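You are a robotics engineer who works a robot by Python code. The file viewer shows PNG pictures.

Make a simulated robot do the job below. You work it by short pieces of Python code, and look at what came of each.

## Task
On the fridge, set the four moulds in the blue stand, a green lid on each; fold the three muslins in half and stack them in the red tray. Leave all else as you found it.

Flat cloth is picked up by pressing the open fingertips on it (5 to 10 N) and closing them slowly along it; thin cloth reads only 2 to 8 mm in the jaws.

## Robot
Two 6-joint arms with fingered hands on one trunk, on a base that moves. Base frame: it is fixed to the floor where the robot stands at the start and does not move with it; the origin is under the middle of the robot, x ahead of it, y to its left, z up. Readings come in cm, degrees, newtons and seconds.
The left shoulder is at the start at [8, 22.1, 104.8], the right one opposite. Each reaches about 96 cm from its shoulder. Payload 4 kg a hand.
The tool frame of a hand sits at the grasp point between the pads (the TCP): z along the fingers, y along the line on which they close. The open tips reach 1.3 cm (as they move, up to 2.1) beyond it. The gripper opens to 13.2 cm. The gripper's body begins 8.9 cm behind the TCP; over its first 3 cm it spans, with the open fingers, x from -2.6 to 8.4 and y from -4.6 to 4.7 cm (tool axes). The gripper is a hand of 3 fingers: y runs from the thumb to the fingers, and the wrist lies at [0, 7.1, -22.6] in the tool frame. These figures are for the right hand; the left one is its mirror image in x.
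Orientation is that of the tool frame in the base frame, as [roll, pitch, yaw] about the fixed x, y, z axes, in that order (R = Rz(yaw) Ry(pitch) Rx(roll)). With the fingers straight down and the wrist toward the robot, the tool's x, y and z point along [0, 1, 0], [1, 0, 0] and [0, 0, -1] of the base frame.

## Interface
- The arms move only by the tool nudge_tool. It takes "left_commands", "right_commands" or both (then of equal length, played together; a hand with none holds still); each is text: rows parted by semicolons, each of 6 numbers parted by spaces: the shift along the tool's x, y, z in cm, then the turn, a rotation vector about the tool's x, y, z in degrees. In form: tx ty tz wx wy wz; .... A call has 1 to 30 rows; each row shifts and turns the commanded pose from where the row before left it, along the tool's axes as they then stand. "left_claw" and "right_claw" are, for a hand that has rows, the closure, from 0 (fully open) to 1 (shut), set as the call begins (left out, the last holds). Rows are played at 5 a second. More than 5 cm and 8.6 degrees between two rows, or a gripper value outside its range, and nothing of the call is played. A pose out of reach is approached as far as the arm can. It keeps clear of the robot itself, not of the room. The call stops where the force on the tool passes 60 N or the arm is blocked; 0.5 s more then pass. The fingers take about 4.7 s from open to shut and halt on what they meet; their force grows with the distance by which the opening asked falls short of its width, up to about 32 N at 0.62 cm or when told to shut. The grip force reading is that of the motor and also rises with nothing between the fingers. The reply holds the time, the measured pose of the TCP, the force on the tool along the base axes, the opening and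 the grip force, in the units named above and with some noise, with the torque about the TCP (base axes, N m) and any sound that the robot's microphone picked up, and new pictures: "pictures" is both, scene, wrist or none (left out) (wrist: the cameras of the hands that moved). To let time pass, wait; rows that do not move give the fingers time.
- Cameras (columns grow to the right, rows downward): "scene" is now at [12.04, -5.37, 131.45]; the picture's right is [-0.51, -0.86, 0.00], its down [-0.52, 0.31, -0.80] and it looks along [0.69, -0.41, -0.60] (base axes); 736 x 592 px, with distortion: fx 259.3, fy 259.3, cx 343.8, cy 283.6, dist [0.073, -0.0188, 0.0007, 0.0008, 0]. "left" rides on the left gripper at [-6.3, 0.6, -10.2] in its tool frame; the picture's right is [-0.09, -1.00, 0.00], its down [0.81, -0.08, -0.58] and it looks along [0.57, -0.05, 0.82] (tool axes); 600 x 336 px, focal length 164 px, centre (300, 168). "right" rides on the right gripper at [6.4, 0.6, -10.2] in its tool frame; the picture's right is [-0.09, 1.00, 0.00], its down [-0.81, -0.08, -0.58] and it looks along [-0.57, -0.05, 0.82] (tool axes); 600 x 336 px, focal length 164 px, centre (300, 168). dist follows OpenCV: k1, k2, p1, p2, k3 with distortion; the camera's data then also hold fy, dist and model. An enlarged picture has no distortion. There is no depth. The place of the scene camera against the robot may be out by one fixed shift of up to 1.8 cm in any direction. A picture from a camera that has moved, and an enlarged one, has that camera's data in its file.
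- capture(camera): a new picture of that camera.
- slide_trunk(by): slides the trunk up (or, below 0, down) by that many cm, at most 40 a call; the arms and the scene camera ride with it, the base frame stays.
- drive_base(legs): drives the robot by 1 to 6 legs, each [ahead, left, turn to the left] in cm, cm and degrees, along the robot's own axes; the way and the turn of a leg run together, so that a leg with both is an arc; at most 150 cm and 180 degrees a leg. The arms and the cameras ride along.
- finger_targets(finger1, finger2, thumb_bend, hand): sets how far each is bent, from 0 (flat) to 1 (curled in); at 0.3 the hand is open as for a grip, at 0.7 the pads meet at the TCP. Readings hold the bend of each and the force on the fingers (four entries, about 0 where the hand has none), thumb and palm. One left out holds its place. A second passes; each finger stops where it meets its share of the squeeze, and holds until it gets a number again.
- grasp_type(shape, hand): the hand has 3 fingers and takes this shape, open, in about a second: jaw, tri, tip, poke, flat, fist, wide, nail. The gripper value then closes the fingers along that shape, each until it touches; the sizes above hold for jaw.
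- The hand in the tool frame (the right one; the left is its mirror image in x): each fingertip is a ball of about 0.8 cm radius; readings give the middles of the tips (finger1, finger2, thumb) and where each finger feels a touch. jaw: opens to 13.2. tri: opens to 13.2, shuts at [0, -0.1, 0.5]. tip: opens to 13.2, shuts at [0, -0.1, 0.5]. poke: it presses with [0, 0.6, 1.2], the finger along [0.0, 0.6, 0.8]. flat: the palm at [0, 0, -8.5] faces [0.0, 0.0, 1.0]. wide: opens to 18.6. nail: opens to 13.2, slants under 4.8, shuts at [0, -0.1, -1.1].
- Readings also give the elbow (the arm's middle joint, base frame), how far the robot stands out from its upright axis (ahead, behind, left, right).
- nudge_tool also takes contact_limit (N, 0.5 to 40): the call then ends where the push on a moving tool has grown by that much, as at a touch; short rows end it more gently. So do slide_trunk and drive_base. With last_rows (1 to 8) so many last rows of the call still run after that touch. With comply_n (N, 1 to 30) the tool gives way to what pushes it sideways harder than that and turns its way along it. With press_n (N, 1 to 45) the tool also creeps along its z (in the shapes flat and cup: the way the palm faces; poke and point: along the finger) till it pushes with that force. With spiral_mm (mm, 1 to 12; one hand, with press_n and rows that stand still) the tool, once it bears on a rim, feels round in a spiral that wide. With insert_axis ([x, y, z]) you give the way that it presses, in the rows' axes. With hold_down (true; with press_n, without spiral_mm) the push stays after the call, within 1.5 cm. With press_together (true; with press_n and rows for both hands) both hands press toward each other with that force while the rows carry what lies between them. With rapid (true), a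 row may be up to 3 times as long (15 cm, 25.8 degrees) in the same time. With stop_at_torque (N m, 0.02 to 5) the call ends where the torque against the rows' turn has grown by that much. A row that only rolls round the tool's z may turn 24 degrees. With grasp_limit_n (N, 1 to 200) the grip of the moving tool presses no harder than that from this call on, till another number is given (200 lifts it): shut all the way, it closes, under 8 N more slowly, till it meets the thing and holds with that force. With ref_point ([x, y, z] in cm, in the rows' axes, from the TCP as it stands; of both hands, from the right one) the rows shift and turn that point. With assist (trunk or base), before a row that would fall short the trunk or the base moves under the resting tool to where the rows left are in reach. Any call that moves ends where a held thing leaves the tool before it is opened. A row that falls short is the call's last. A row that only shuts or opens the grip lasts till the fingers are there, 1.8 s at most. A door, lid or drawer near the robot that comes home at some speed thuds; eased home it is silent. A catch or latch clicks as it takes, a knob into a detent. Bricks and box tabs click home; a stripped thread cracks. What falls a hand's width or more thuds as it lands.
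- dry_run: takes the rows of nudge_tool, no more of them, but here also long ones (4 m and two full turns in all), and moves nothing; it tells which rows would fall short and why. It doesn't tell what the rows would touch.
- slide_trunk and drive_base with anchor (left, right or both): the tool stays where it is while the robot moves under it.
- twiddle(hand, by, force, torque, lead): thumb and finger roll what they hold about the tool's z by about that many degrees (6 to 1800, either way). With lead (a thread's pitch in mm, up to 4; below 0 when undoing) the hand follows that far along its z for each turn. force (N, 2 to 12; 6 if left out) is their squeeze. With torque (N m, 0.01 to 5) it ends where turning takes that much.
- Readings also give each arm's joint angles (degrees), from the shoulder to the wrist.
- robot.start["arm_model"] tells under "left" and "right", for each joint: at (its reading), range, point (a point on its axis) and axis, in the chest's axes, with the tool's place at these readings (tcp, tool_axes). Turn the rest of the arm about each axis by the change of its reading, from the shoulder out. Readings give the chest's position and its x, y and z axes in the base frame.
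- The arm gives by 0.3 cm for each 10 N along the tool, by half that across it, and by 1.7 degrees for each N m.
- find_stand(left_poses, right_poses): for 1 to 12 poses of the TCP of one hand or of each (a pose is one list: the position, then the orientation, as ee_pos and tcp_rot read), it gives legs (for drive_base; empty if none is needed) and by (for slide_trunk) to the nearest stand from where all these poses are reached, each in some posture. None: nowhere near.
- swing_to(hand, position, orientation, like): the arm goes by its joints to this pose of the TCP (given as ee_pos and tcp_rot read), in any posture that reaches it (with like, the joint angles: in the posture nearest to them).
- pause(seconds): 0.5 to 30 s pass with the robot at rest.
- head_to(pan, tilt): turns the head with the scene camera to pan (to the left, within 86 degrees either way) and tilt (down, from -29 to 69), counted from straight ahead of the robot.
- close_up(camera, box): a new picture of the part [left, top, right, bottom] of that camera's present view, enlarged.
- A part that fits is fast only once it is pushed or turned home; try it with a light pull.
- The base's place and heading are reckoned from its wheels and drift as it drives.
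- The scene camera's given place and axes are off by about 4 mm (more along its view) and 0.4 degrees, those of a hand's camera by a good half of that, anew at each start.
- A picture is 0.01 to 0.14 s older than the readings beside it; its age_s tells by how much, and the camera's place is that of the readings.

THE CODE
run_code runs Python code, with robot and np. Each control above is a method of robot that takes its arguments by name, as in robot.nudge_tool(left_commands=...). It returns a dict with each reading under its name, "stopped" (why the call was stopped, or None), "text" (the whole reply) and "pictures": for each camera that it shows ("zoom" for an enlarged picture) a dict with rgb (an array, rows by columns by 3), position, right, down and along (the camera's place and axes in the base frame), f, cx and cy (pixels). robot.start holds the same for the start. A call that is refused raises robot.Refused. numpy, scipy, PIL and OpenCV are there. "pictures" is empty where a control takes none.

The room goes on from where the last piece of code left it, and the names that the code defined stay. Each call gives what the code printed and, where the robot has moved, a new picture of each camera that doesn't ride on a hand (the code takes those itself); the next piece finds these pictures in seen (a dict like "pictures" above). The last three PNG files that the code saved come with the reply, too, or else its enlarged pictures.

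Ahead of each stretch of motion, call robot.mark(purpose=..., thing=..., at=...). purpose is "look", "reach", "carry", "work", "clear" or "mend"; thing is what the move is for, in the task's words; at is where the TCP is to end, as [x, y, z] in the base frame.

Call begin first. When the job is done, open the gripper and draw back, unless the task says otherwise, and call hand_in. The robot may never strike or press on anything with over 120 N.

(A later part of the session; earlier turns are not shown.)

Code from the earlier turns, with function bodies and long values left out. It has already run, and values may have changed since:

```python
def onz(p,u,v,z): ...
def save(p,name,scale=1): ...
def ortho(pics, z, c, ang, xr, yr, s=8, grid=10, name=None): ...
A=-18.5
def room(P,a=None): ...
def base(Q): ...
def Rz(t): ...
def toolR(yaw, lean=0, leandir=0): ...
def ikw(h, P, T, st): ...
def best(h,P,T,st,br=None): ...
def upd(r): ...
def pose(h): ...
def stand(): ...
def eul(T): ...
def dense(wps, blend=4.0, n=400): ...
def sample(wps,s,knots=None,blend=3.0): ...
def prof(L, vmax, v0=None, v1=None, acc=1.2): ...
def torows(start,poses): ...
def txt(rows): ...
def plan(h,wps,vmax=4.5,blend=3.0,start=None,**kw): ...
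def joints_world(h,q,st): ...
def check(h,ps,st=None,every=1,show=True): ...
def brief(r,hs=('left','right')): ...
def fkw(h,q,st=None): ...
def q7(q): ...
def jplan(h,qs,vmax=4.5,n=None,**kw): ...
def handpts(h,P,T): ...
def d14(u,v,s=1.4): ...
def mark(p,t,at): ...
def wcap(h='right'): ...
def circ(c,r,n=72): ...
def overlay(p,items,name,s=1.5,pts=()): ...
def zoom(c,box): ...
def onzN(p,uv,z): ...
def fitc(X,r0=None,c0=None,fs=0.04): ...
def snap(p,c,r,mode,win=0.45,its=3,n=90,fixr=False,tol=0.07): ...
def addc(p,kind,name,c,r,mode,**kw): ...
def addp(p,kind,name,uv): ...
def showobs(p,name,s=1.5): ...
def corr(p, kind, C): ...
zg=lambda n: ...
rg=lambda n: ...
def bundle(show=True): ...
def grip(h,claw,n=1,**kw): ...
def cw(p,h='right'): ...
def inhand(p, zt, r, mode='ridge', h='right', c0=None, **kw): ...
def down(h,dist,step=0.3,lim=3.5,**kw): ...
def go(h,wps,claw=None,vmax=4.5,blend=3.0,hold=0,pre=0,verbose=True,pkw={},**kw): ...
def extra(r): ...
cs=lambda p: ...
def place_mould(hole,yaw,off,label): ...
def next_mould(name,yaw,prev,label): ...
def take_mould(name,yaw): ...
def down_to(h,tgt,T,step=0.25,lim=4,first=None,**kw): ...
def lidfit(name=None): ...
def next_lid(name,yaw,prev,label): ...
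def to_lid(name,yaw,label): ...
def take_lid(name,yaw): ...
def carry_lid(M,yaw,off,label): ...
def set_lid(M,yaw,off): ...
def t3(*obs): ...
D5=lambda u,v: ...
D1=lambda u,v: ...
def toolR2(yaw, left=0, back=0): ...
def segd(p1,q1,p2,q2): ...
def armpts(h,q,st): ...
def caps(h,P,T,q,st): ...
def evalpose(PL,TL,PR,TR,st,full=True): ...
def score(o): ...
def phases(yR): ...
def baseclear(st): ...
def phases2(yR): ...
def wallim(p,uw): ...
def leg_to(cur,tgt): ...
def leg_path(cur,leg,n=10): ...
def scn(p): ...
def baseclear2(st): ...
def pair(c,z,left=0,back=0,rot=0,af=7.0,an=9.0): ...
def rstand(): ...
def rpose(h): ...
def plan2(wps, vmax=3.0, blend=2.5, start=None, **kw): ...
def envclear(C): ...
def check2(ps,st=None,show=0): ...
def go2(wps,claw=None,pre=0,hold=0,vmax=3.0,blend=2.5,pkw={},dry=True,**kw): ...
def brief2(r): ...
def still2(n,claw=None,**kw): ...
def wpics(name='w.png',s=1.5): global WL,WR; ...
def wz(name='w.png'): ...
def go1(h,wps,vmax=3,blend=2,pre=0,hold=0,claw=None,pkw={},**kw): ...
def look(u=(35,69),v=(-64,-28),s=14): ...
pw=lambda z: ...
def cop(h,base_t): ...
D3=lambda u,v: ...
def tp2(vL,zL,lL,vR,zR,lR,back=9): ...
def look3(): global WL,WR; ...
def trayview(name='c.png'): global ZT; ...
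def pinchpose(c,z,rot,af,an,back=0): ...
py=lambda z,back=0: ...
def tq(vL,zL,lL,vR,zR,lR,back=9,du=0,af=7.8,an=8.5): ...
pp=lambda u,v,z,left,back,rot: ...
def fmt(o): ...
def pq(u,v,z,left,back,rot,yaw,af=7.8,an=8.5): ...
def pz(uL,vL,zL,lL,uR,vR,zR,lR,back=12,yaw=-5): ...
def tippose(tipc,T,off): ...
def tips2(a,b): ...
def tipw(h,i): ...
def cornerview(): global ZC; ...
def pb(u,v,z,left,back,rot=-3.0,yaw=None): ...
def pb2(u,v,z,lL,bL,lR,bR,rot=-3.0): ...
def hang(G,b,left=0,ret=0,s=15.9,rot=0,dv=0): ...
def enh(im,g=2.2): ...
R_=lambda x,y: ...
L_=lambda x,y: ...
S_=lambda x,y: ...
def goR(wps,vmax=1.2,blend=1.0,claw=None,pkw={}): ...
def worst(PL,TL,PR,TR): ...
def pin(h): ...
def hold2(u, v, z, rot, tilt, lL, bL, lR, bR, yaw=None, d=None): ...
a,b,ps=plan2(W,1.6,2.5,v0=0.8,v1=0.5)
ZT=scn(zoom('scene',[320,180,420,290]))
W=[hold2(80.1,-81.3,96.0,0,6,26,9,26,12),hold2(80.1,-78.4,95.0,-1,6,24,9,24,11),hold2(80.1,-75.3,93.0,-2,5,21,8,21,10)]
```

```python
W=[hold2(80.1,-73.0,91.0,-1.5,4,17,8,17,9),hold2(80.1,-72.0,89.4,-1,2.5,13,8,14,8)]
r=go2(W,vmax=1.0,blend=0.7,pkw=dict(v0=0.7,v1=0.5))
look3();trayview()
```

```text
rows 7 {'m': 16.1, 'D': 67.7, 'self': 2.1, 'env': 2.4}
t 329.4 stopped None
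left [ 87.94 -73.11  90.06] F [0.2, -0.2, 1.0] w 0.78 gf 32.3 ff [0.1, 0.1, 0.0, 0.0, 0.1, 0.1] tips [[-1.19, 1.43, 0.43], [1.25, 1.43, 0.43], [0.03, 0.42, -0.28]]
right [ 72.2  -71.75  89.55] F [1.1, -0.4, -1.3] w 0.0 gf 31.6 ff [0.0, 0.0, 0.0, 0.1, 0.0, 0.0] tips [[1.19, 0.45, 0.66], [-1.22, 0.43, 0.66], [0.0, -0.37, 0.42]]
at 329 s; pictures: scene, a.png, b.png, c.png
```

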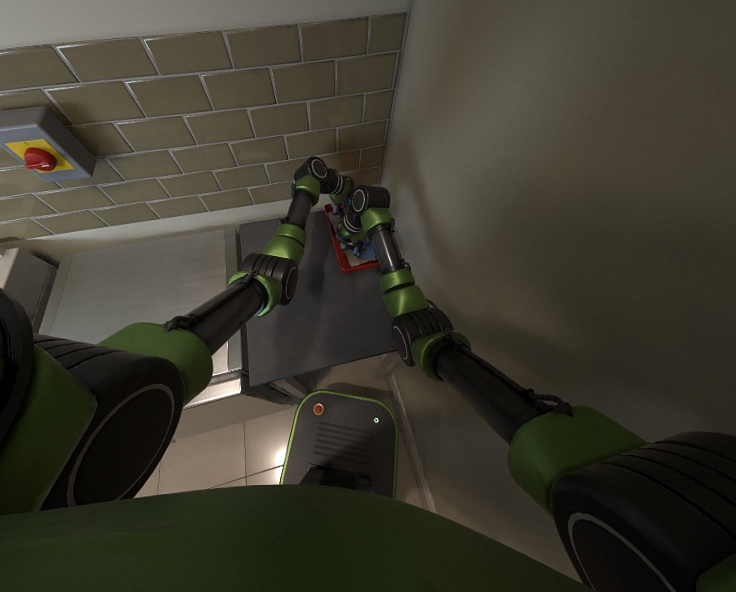

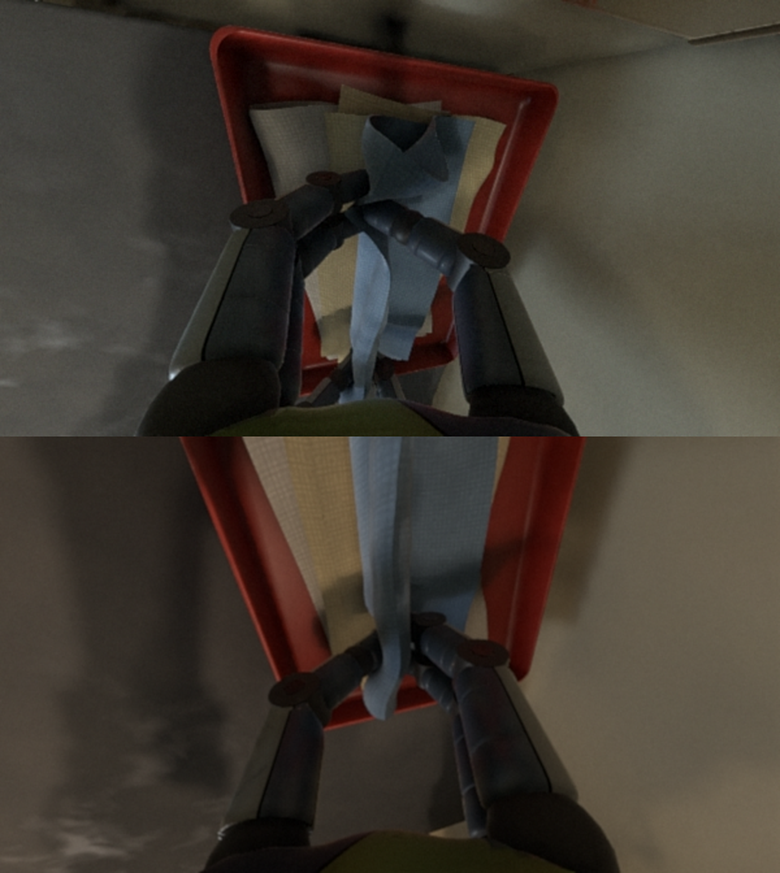

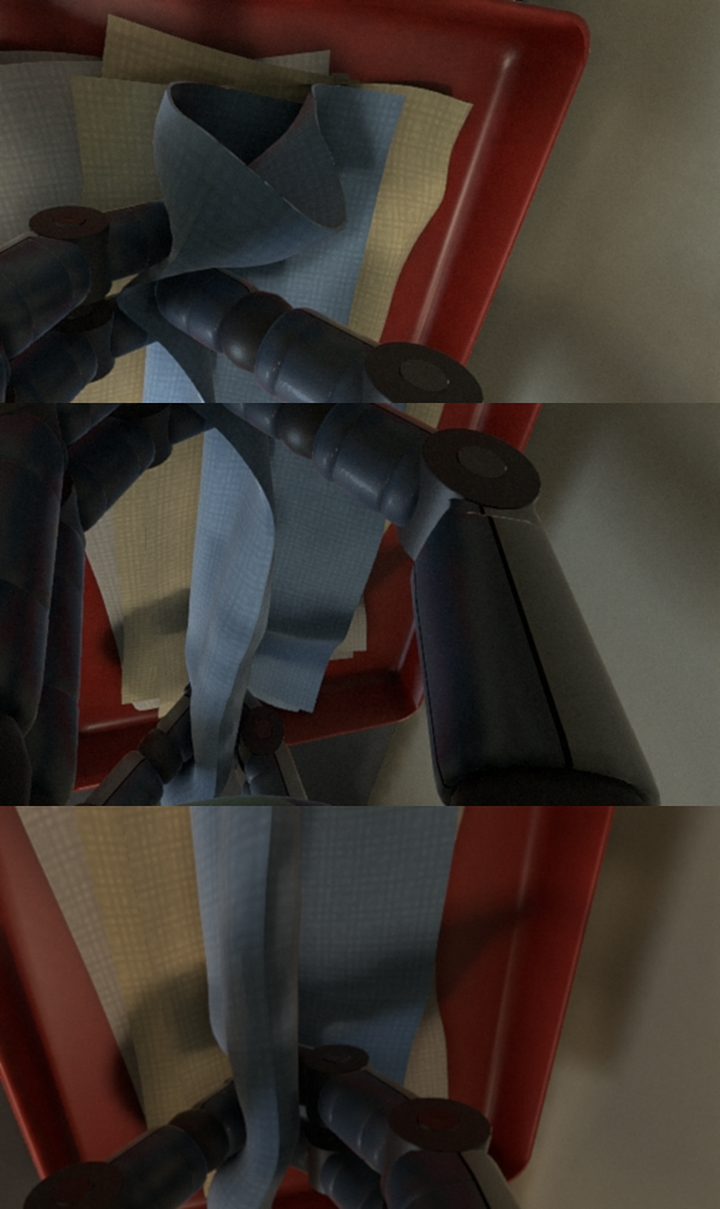

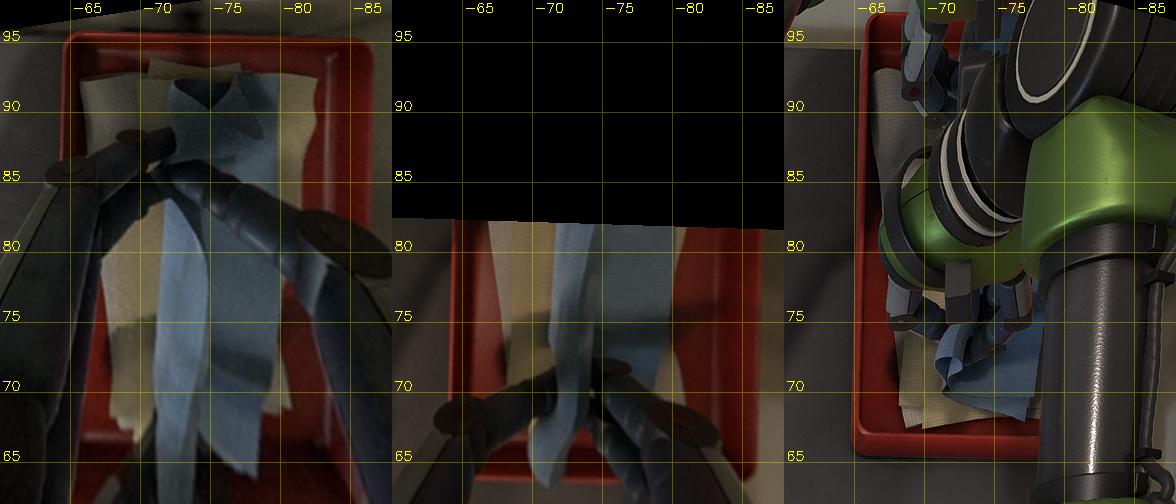

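```python
W=[hold2(80.2,-73.4,88.9,1.5,2.0,15,8,17,8,yaw=0)]
r=go2(W,vmax=0.6,blend=0.7,pkw=dict(v0=0.5,v1=0.4))
look3();trayview()
```

```text
rows 4 {'m': 19.6, 'D': 68.2, 'self': 2.1, 'env': 2.4}
t 330.6 stopped None
left [ 88.09 -74.14  89.5 ] F [0.2, 0.1, 0.7] w 0.78 gf 32.0 ff [0.1, 0.0, 0.1, 0.1, 0.0, 0.0] tips [[-1.19, 1.43, 0.43], [1.25, 1.43, 0.43], [0.03, 0.42, -0.28]]
right [ 72.27 -73.47  89.13] F [1.6, 0.5, -1.1] w 0.0 gf 32.0 ff [0.0, 0.1, 0.1, 0.1, 0.1, 0.0] tips [[1.19, 0.45, 0.66], [-1.22, 0.43, 0.66], [0.0, -0.37, 0.42]]
at 331 s; pictures: scene, a.png, b.png, c.png
```

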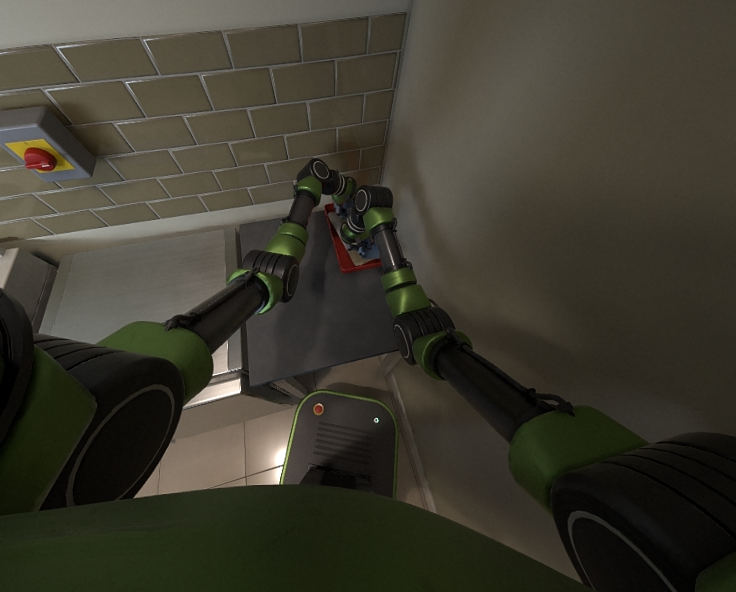

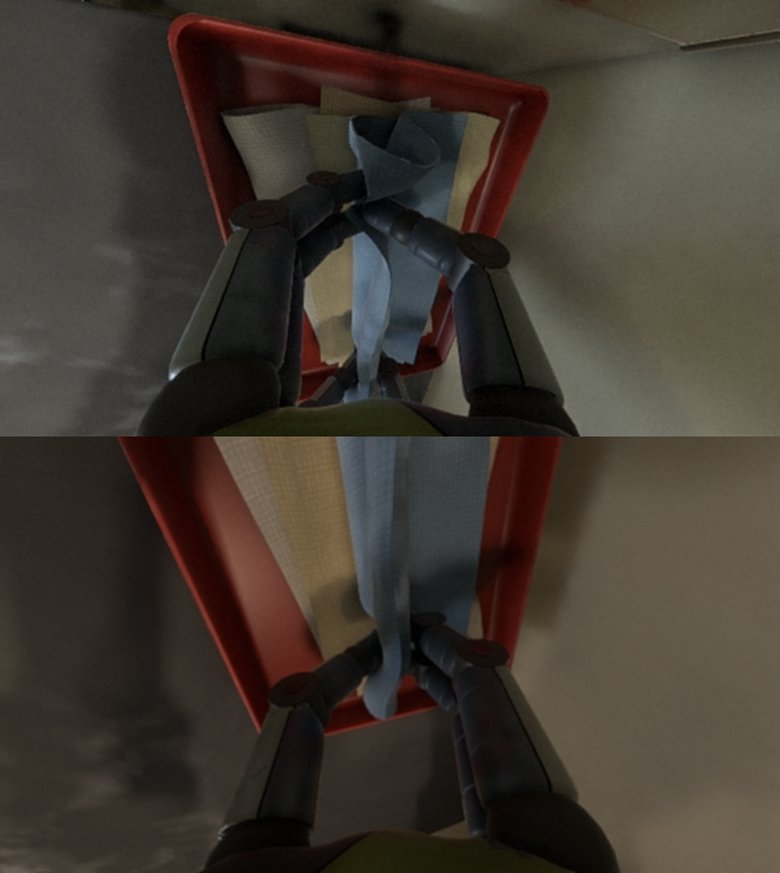

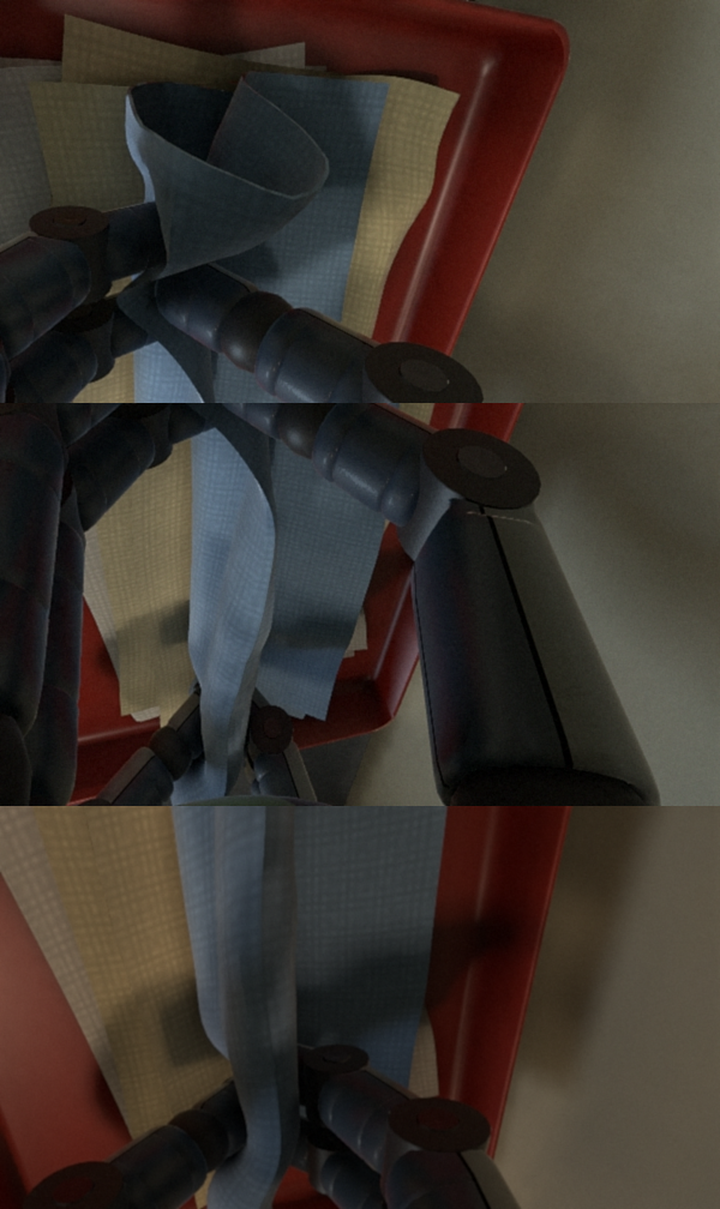

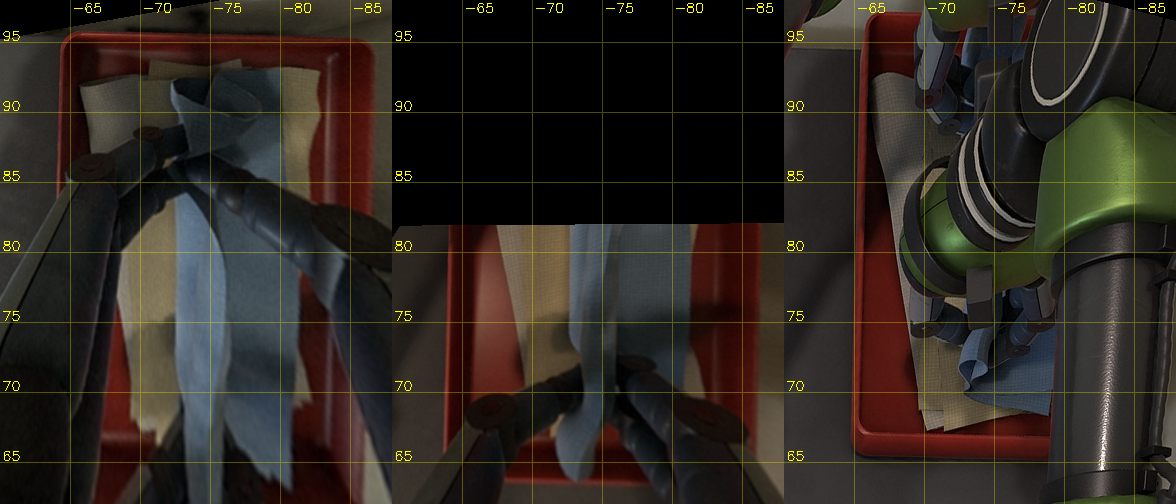

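```python
mark('clear','blue muslin',base(np.array([72,-66,96])))
PL,TL=rpose('left');PR,TR=rpose('right');dd=np.array([0,0.5,0.6])
r=go2([(PL+dd,TL,PR+dd,TR)],claw=0.74,hold=2,vmax=0.8,blend=0.5,pkw=dict(v0=0.8,v1=0.8))
look3();trayview()
```

```text
rows 1 {'m': 18.8, 'D': 67.9, 'self': 2.2, 'env': 2.2}
t 331.8 stopped None
left [ 88.03 -73.57  90.08] F [1.6, -1.0, 0.5] w 3.46 gf 0.1 ff [0.0, 0.0, 0.0, 0.0, 0.1, 0.0] tips [[-1.14, 2.56, 0.49], [1.2, 2.51, 0.43], [-0.01, -2.76, 0.38]]
right [ 72.25 -72.92  89.7 ] F [0.1, 0.5, -1.2] w 3.63 gf 0.1 ff [0.0, 0.0, 0.0, 0.0, 0.0, 0.0] tips [[1.22, 2.57, 0.55], [-1.11, 2.62, 0.5], [-0.02, -2.67, 0.39]]
EXTRA {'right_mean force': [0.14, 0.4, -1.42]}
at 332 s; pictures: scene, a.png, b.png, c.png
```

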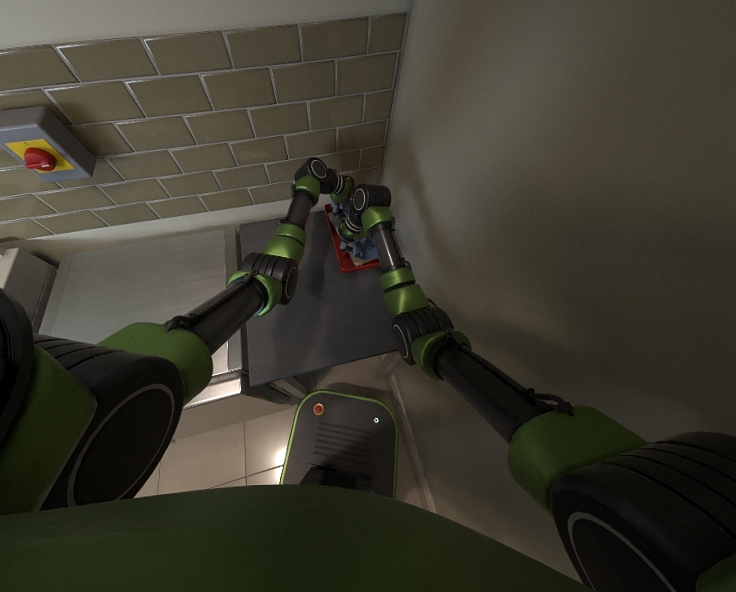

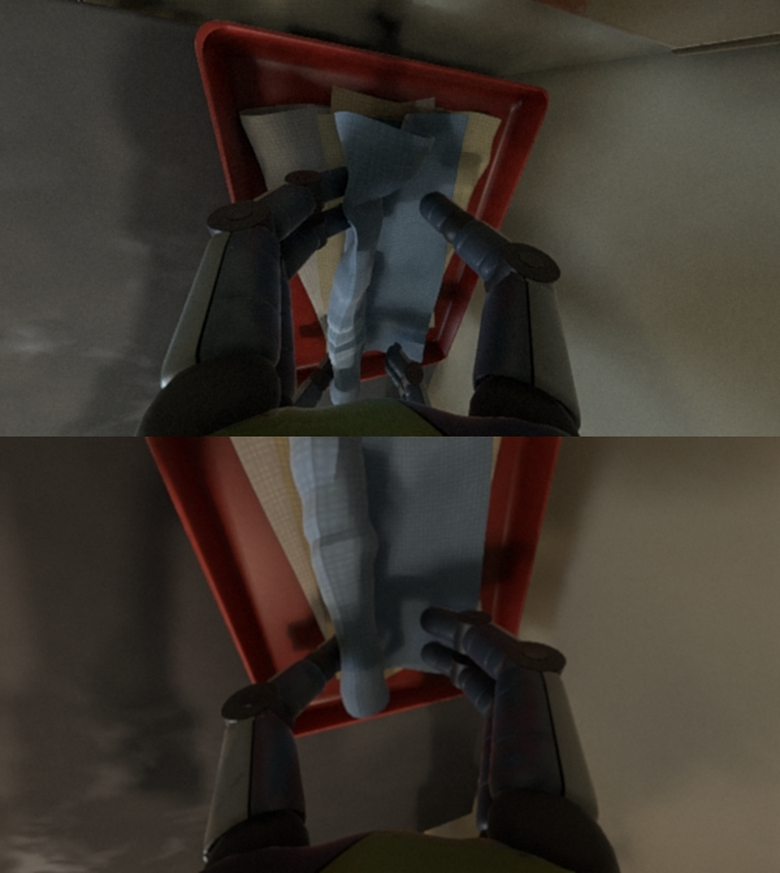

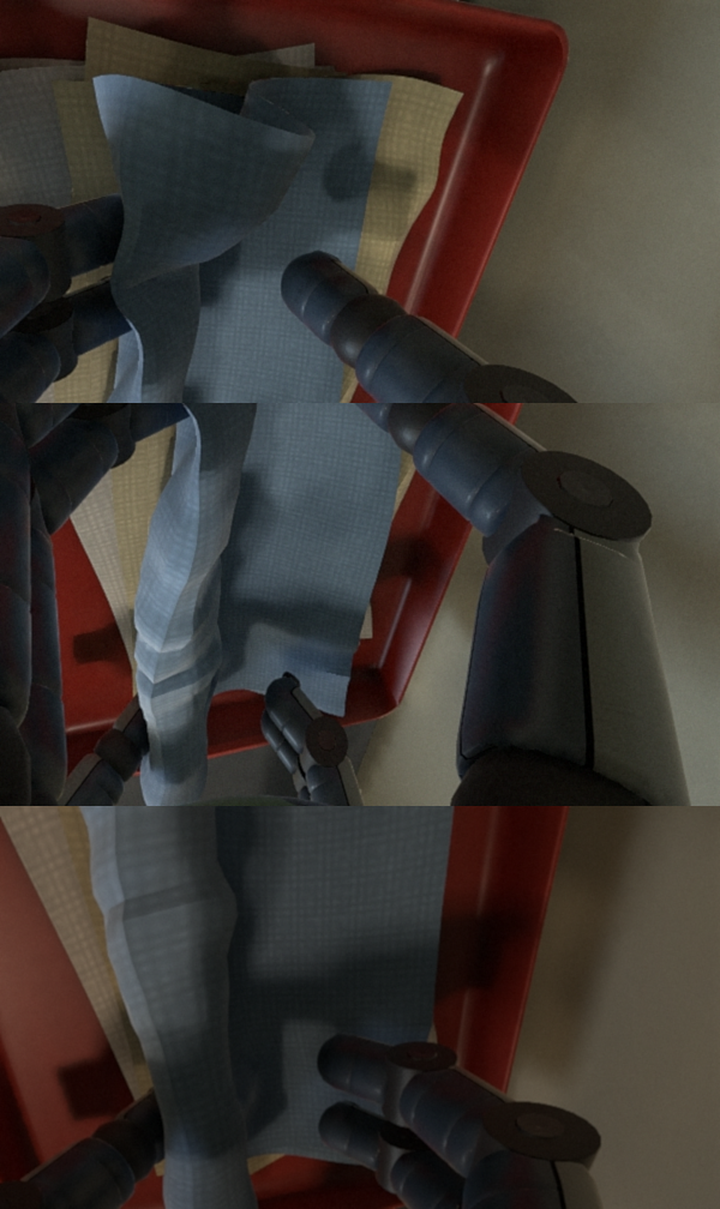

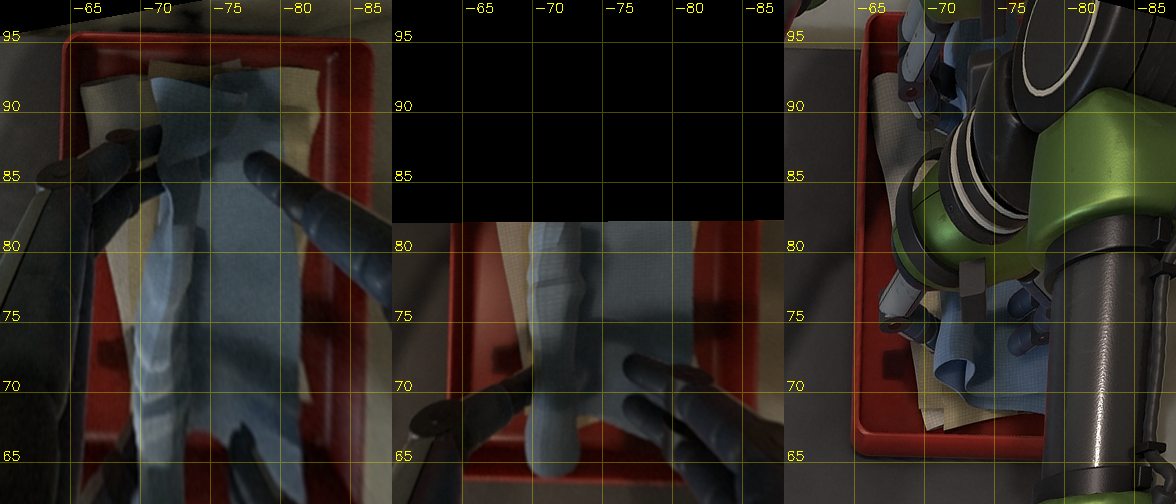

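```python
zs=scn(zoom('scene',[325,190,365,230]));zl=zoom('left',[260,65,360,145]);save(zs['rgb'],'a.png',1.3);save(zl['rgb'],'b.png',1.6)
for px in [(337,97),(318,124),(283,138)]:
    print(px,[room(onz(WL,px[0],px[1],z)).round(1) for z in (89,90,91,92,93,94)])
print(tipw('left',2).round(1),tipw('left',0).round(1),tipw('right',0).round(1),tipw('right',2).round(1))
```

```text
(337, 97) [array([ 92.3, -76.2,  89. ]), array([ 92.3, -75.6,  90. ]), array([ 92.4, -75.1,  91. ]), array([ 92.4, -74.6,  92. ]), array([ 92.5, -74.1,  93. ]), array([ 92.5, -73.6,  94. ])]
(318, 124) [array([ 90.3, -75. ,  89. ]), array([ 90.5, -74.6,  90. ]), array([ 90.8, -74.2,  91. ]), array([ 91. , -73.8,  92. ]), array([ 91.2, -73.3,  93. ]), array([ 91.4, -72.9,  94. ])]
(283, 138) [array([ 89.2, -72.4,  89. ]), array([ 89.5, -72.2,  90. ]), array([ 89.9, -72. ,  91. ]), array([ 90.2, -71.9,  92. ]), array([ 90.5, -71.7,  93. ]), array([ 90.8, -71.5,  94. ])]
[ 88.1 -76.3  90.4] [ 89.2 -71.2  89.1] [ 73.5 -75.5  90.1] [ 72.3 -70.5  88.6]
at 332 s; pictures: a.png, b.png
```

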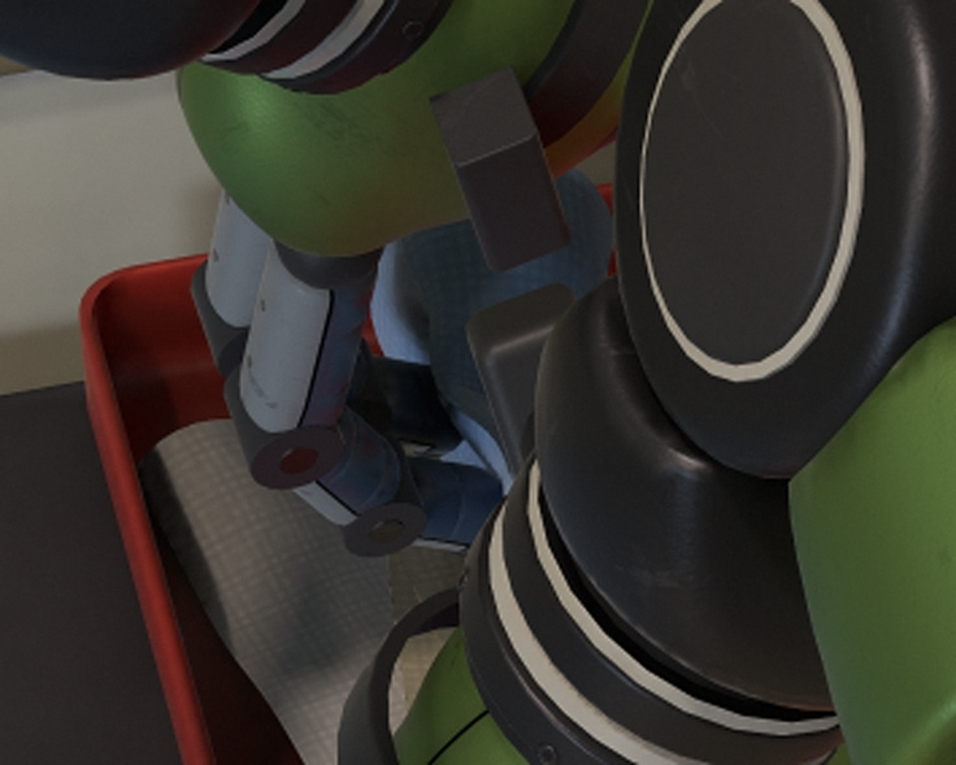

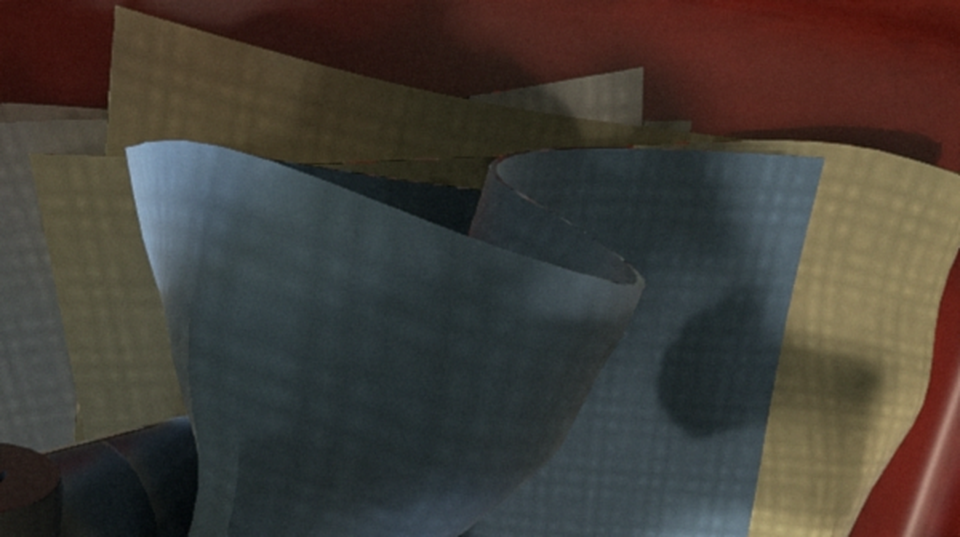

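```python
def pw(uL,vL,zL,lL,bL,uR,vR,zR,lR,bR,yaw=-1):
    return np.array([uL,vL,zL]),Rz(yaw)@toolR2(90,lL,bL),np.array([uR,vR,zR]),Rz(yaw)@toolR2(-90,lR,bR)
mark('work','blue muslin',base(np.array([72.3,-65.2,89.8])))
W=[pw(90.2,-72.6,91.4,11,17,72.3,-71.2,90.1,11,11),pw(90.3,-68.6,90.6,6,17,72.3,-68.0,89.9,4,11),pw(90.3,-65.4,89.9,2,17,72.3,-65.3,89.8,0,11),pw(89.6,-64.0,95,2,17,71.6,-63.8,95,0,14)]
a,b,ps=plan2(W,1.2,0.7,v0=0.7,v1=0.8);s=check2(ps,show=2)
if s['env']>0.8 and s['self']>0.8 and s['D']<71.4:
    r=go2(W,vmax=1.2,blend=0.7,pkw=dict(v0=0.7,v1=0.8))
    wpics('a.png',1.4);za=zoom('left',[260,60,480,220]);zb=cw(zoom('right',[280,20,520,220]));save(np.vstack([za['rgb'],zb['rgb']]),'b.png',1.5);trayview()
```

```text
0 [ 88.3 -73.5  90.2] [ 72.3 -72.7  89.7] m 19 D 67.7 self 2.2 env 2.2
2 [ 89.2 -73.1  90.8] [ 72.3 -72.   89.9] m 20 D 67.1 self 2.5 env 2.1
4 [ 90.  -72.7  91.3] [ 72.3 -71.3  90.1] m 21 D 66.6 self 2.7 env 1.9
6 [ 90.2 -70.8  91. ] [ 72.3 -69.8  90. ] m 22 D 66.1 self 2.8 env 1.9
8 [ 90.3 -68.6  90.6] [ 72.3 -68.   89.9] m 23 D 65.6 self 2.8 env 1.8
10 [ 90.3 -66.4  90.1] [ 72.3 -66.1  89.8] m 24 D 65.2 self 2.8 env 1.8
12 [ 90.1 -65.1  91.1] [ 72.1 -64.9  91. ] m 24 D 64.3 self 2.9 env 2.0
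14 [ 89.8 -64.5  93.2] [ 71.8 -64.3  93.2] m 22 D 63.0 self 3.1 env 2.3
16 [ 89.6 -64.   95. ] [ 71.6 -63.8  95. ] m 21 D 61.9 self 3.3 env 2.5
rows 17 {'m': 19.0, 'D': 67.7, 'self': 2.2, 'env': 1.8}
rows 17 {'m': 19.0, 'D': 67.7, 'self': 2.2, 'env': 1.8}
t 335.7 stopped None
left [ 89.59 -63.95  94.97] F [1.3, -0.2, 0.8] w 3.36 gf 0.1 ff [0.0, 0.0, 0.0, 0.0, 0.0, 0.0] tips [[-1.14, 2.56, 0.49], [1.2, 2.51, 0.43], [0.02, -2.62, 0.43]]
right [ 71.53 -63.8   94.96] F [-0.2, 0.3, -0.4] w 3.55 gf 0.0 ff [0.1, 0.1, 0.0, 0.1, 0.0, 0.0] tips [[1.18, 2.46, 0.51], [-1.21, 2.53, 0.53], [-0.02, -2.67, 0.39]]
at 336 s; pictures: scene, a.png, b.png, c.png
```

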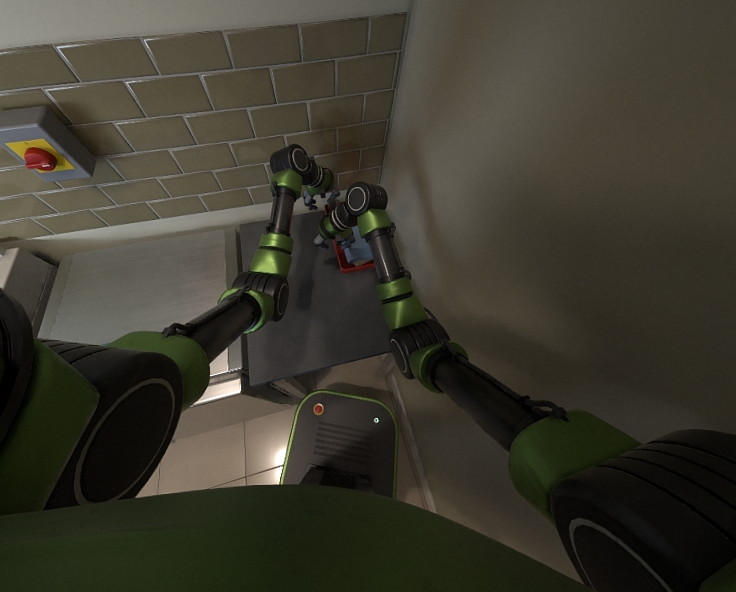

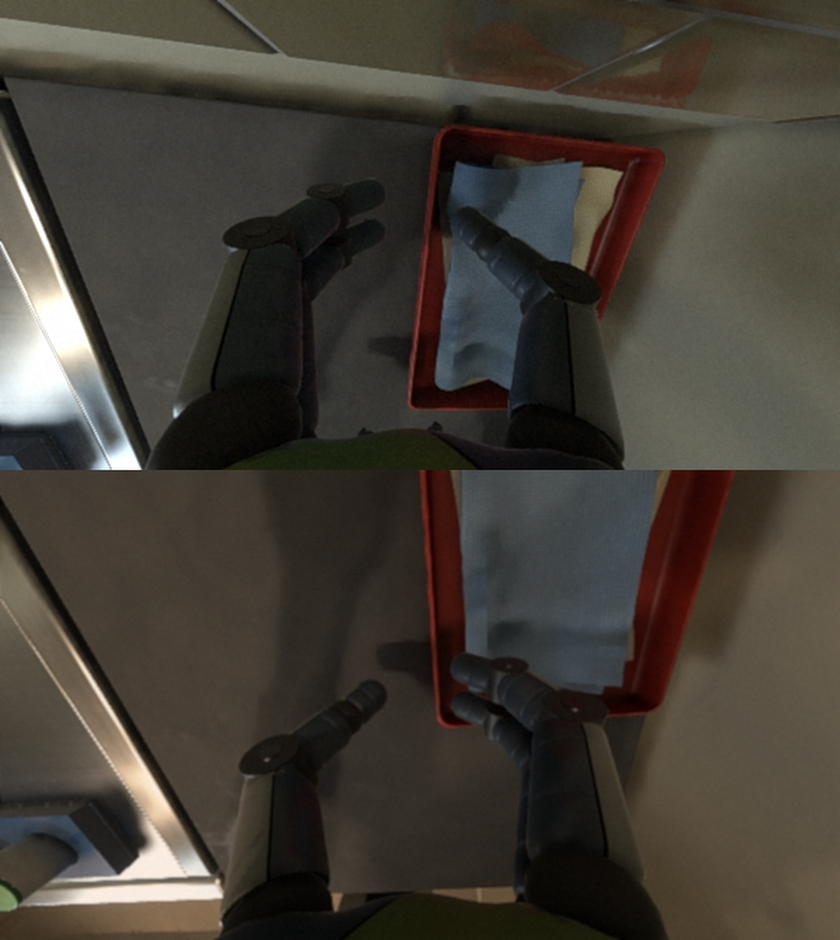

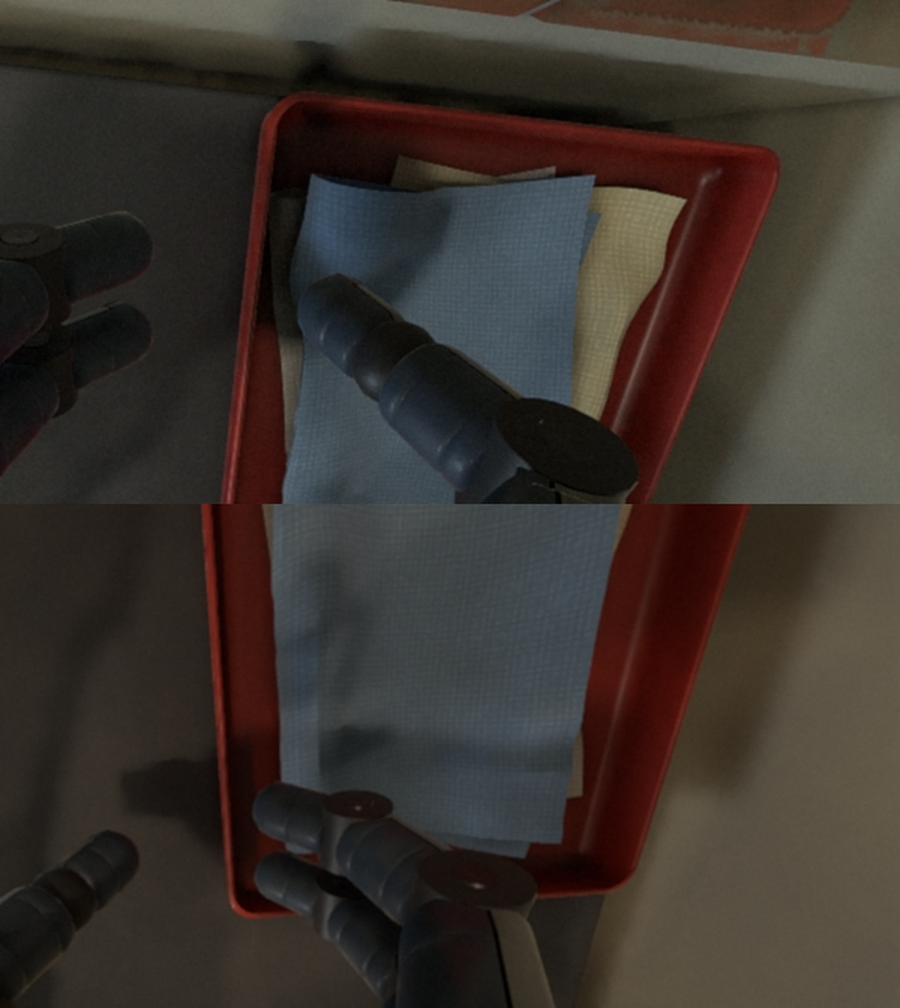

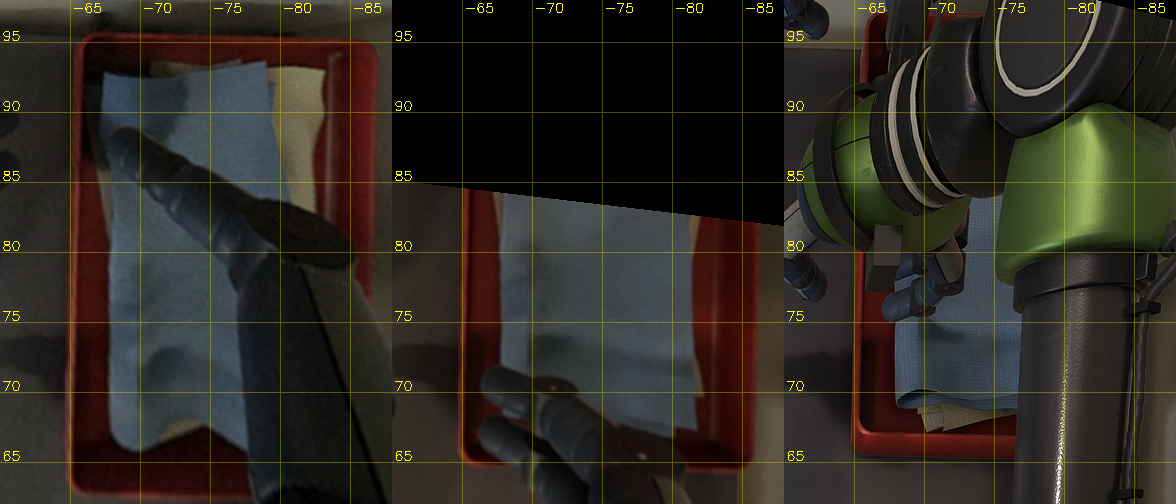

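```python
for cand in [pw(64,-40,104,0,40,54,-62,100,0,40),pw(68,-40,106,5,35,56,-64,101,5,40),pw(62,-38,104,5,40,52,-62,100,5,45)]:
    a,b,ps=plan2([cand],3.0,2.0,v0=1.2,v1=0.8);s=check2(ps);print(fmt(evalpose(*cand,rstand())))
```

```text
rows 14 {'m': -2.8, 'D': 60.6, 'self': 3.2, 'env': 3.6}
m -2.8 D 35.3 self 13.1 env 7.4
rows 14 {'m': 2.9, 'D': 60.7, 'self': 3.3, 'env': 3.4}
m 2.9 D 36.0 self 16.7 env 7.7
rows 15 {'m': -3.9, 'D': 60.6, 'self': 3.3, 'env': 3.6}
m -3.9 D 33.4 self 15.2 env 6.4
at 336 s; pictures: none, as the robot has not moved
```

```python
best_=None
for cand in [pw(73,-42,105,5,30,58,-63,99,5,38),pw(75,-42,105,5,30,60,-62,99,5,38),pw(72,-40,104,5,28,57,-60,98,5,36)]:
    a,b,ps=plan2([cand],3.0,2.0,v0=1.2,v1=0.8);s=check2(ps)
    if best_ is None and s['m']>8 and s['self']>2 and s['env']>2:best_=cand
print(best_ and (best_[0],best_[2]))
if best_:
    mark('clear','muslins',base(best_[2]))
    r=go2([best_],claw=0.0,vmax=3.0,blend=2.0,pkw=dict(v0=1.2,v1=0.8))
    ZC=scn(zoom('scene',[315,190,405,280]));save(ZC['rgb'],'b.png',1.5);wpics('a.png',1.4)
    save(ortho([ZC],87.0,(0,0),A,(62,98),(-88,-60),s=22,grid=5),'c.png')
```

```text
rows 12 {'m': 12.8, 'D': 60.7, 'self': 3.5, 'env': 3.4}
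rows 12 {'m': 13.4, 'D': 60.8, 'self': 3.5, 'env': 3.3}
rows 13 {'m': 10.3, 'D': 60.8, 'self': 3.4, 'env': 3.3}
(array([ 73, -42, 105]), array([ 58, -63,  99]))
rows 12 {'m': 12.8, 'D': 60.7, 'self': 3.5, 'env': 3.4}
t 338.6 stopped None
left [ 72.96 -42.03 105.03] F [1.3, -1.1, 0.7] w 13.15 gf 0.1 ff [0.0, 0.1, 0.0, 0.0, 0.0, 0.0] tips [[-1.17, 7.43, 0.52], [1.14, 7.38, 0.52], [0.01, -7.53, 0.43]]
right [ 58.02 -63.07  98.9 ] F [-0.1, 0.1, 0.1] w 13.14 gf 0.0 ff [0.1, 0.1, 0.1, 0.0, 0.0, 0.2] tips [[1.25, 7.39, 0.49], [-1.2, 7.35, 0.46], [-0.01, -7.5, 0.43]]
at 339 s; pictures: scene, b.png, a.png, c.png
```

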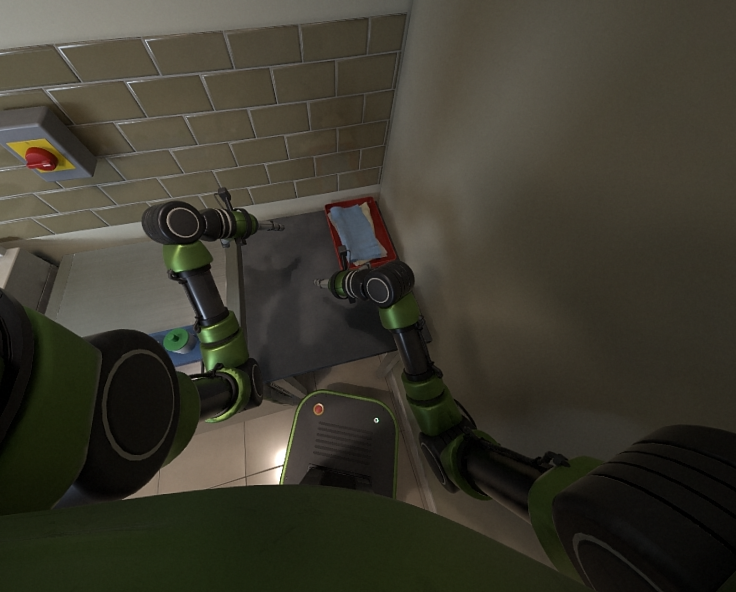

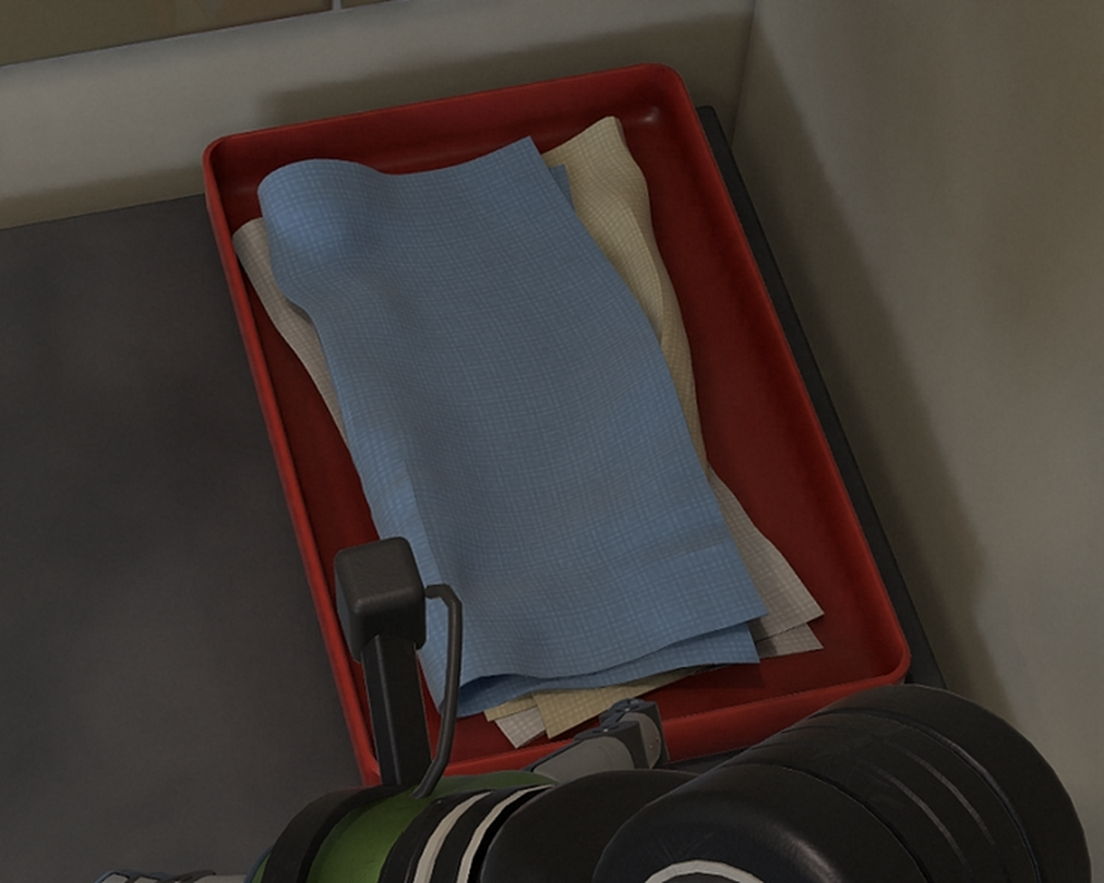

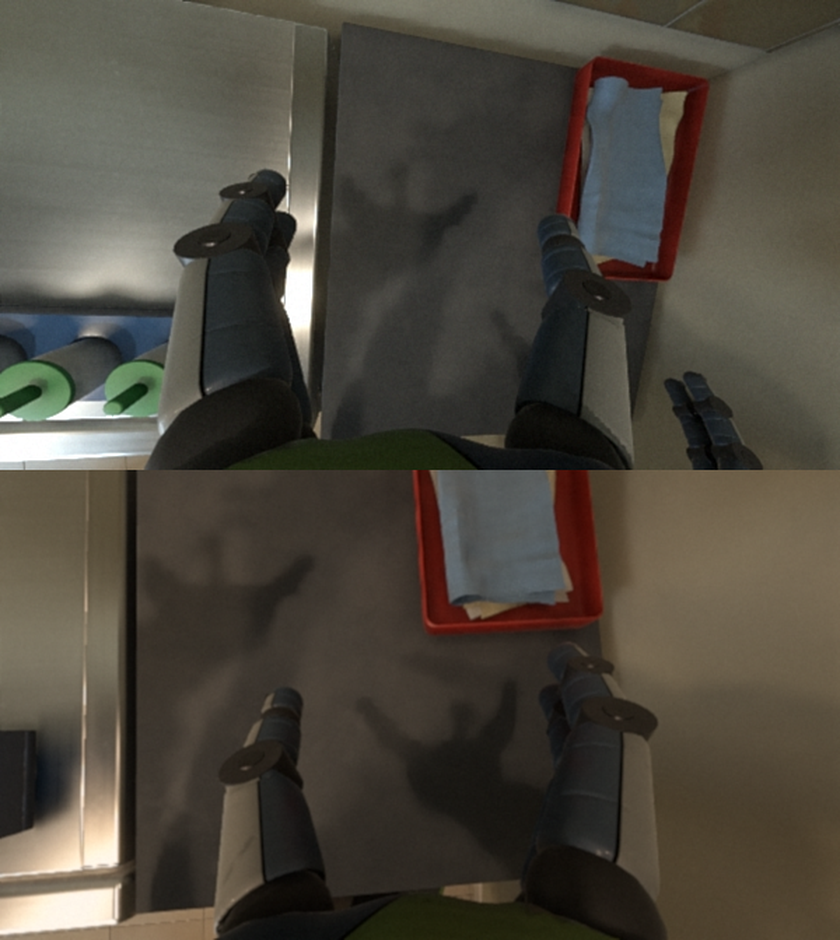

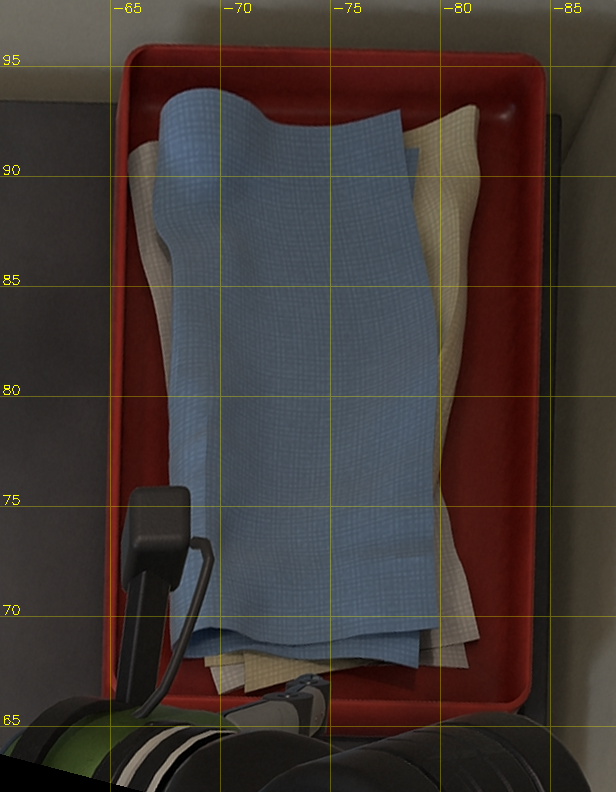

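```python
za=zoom('left',[0,205,150,320]);zs=zoom('scene',[20,290,240,400]);save(za['rgb'],'a.png',1.5);save(zs['rgb'],'b.png',1.3)
zt_=zoom('right',[280,20,450,130]);save(zt_['rgb'],'c.png',1.6)
```

```text
at 339 s; pictures: a.png, b.png, c.png
```

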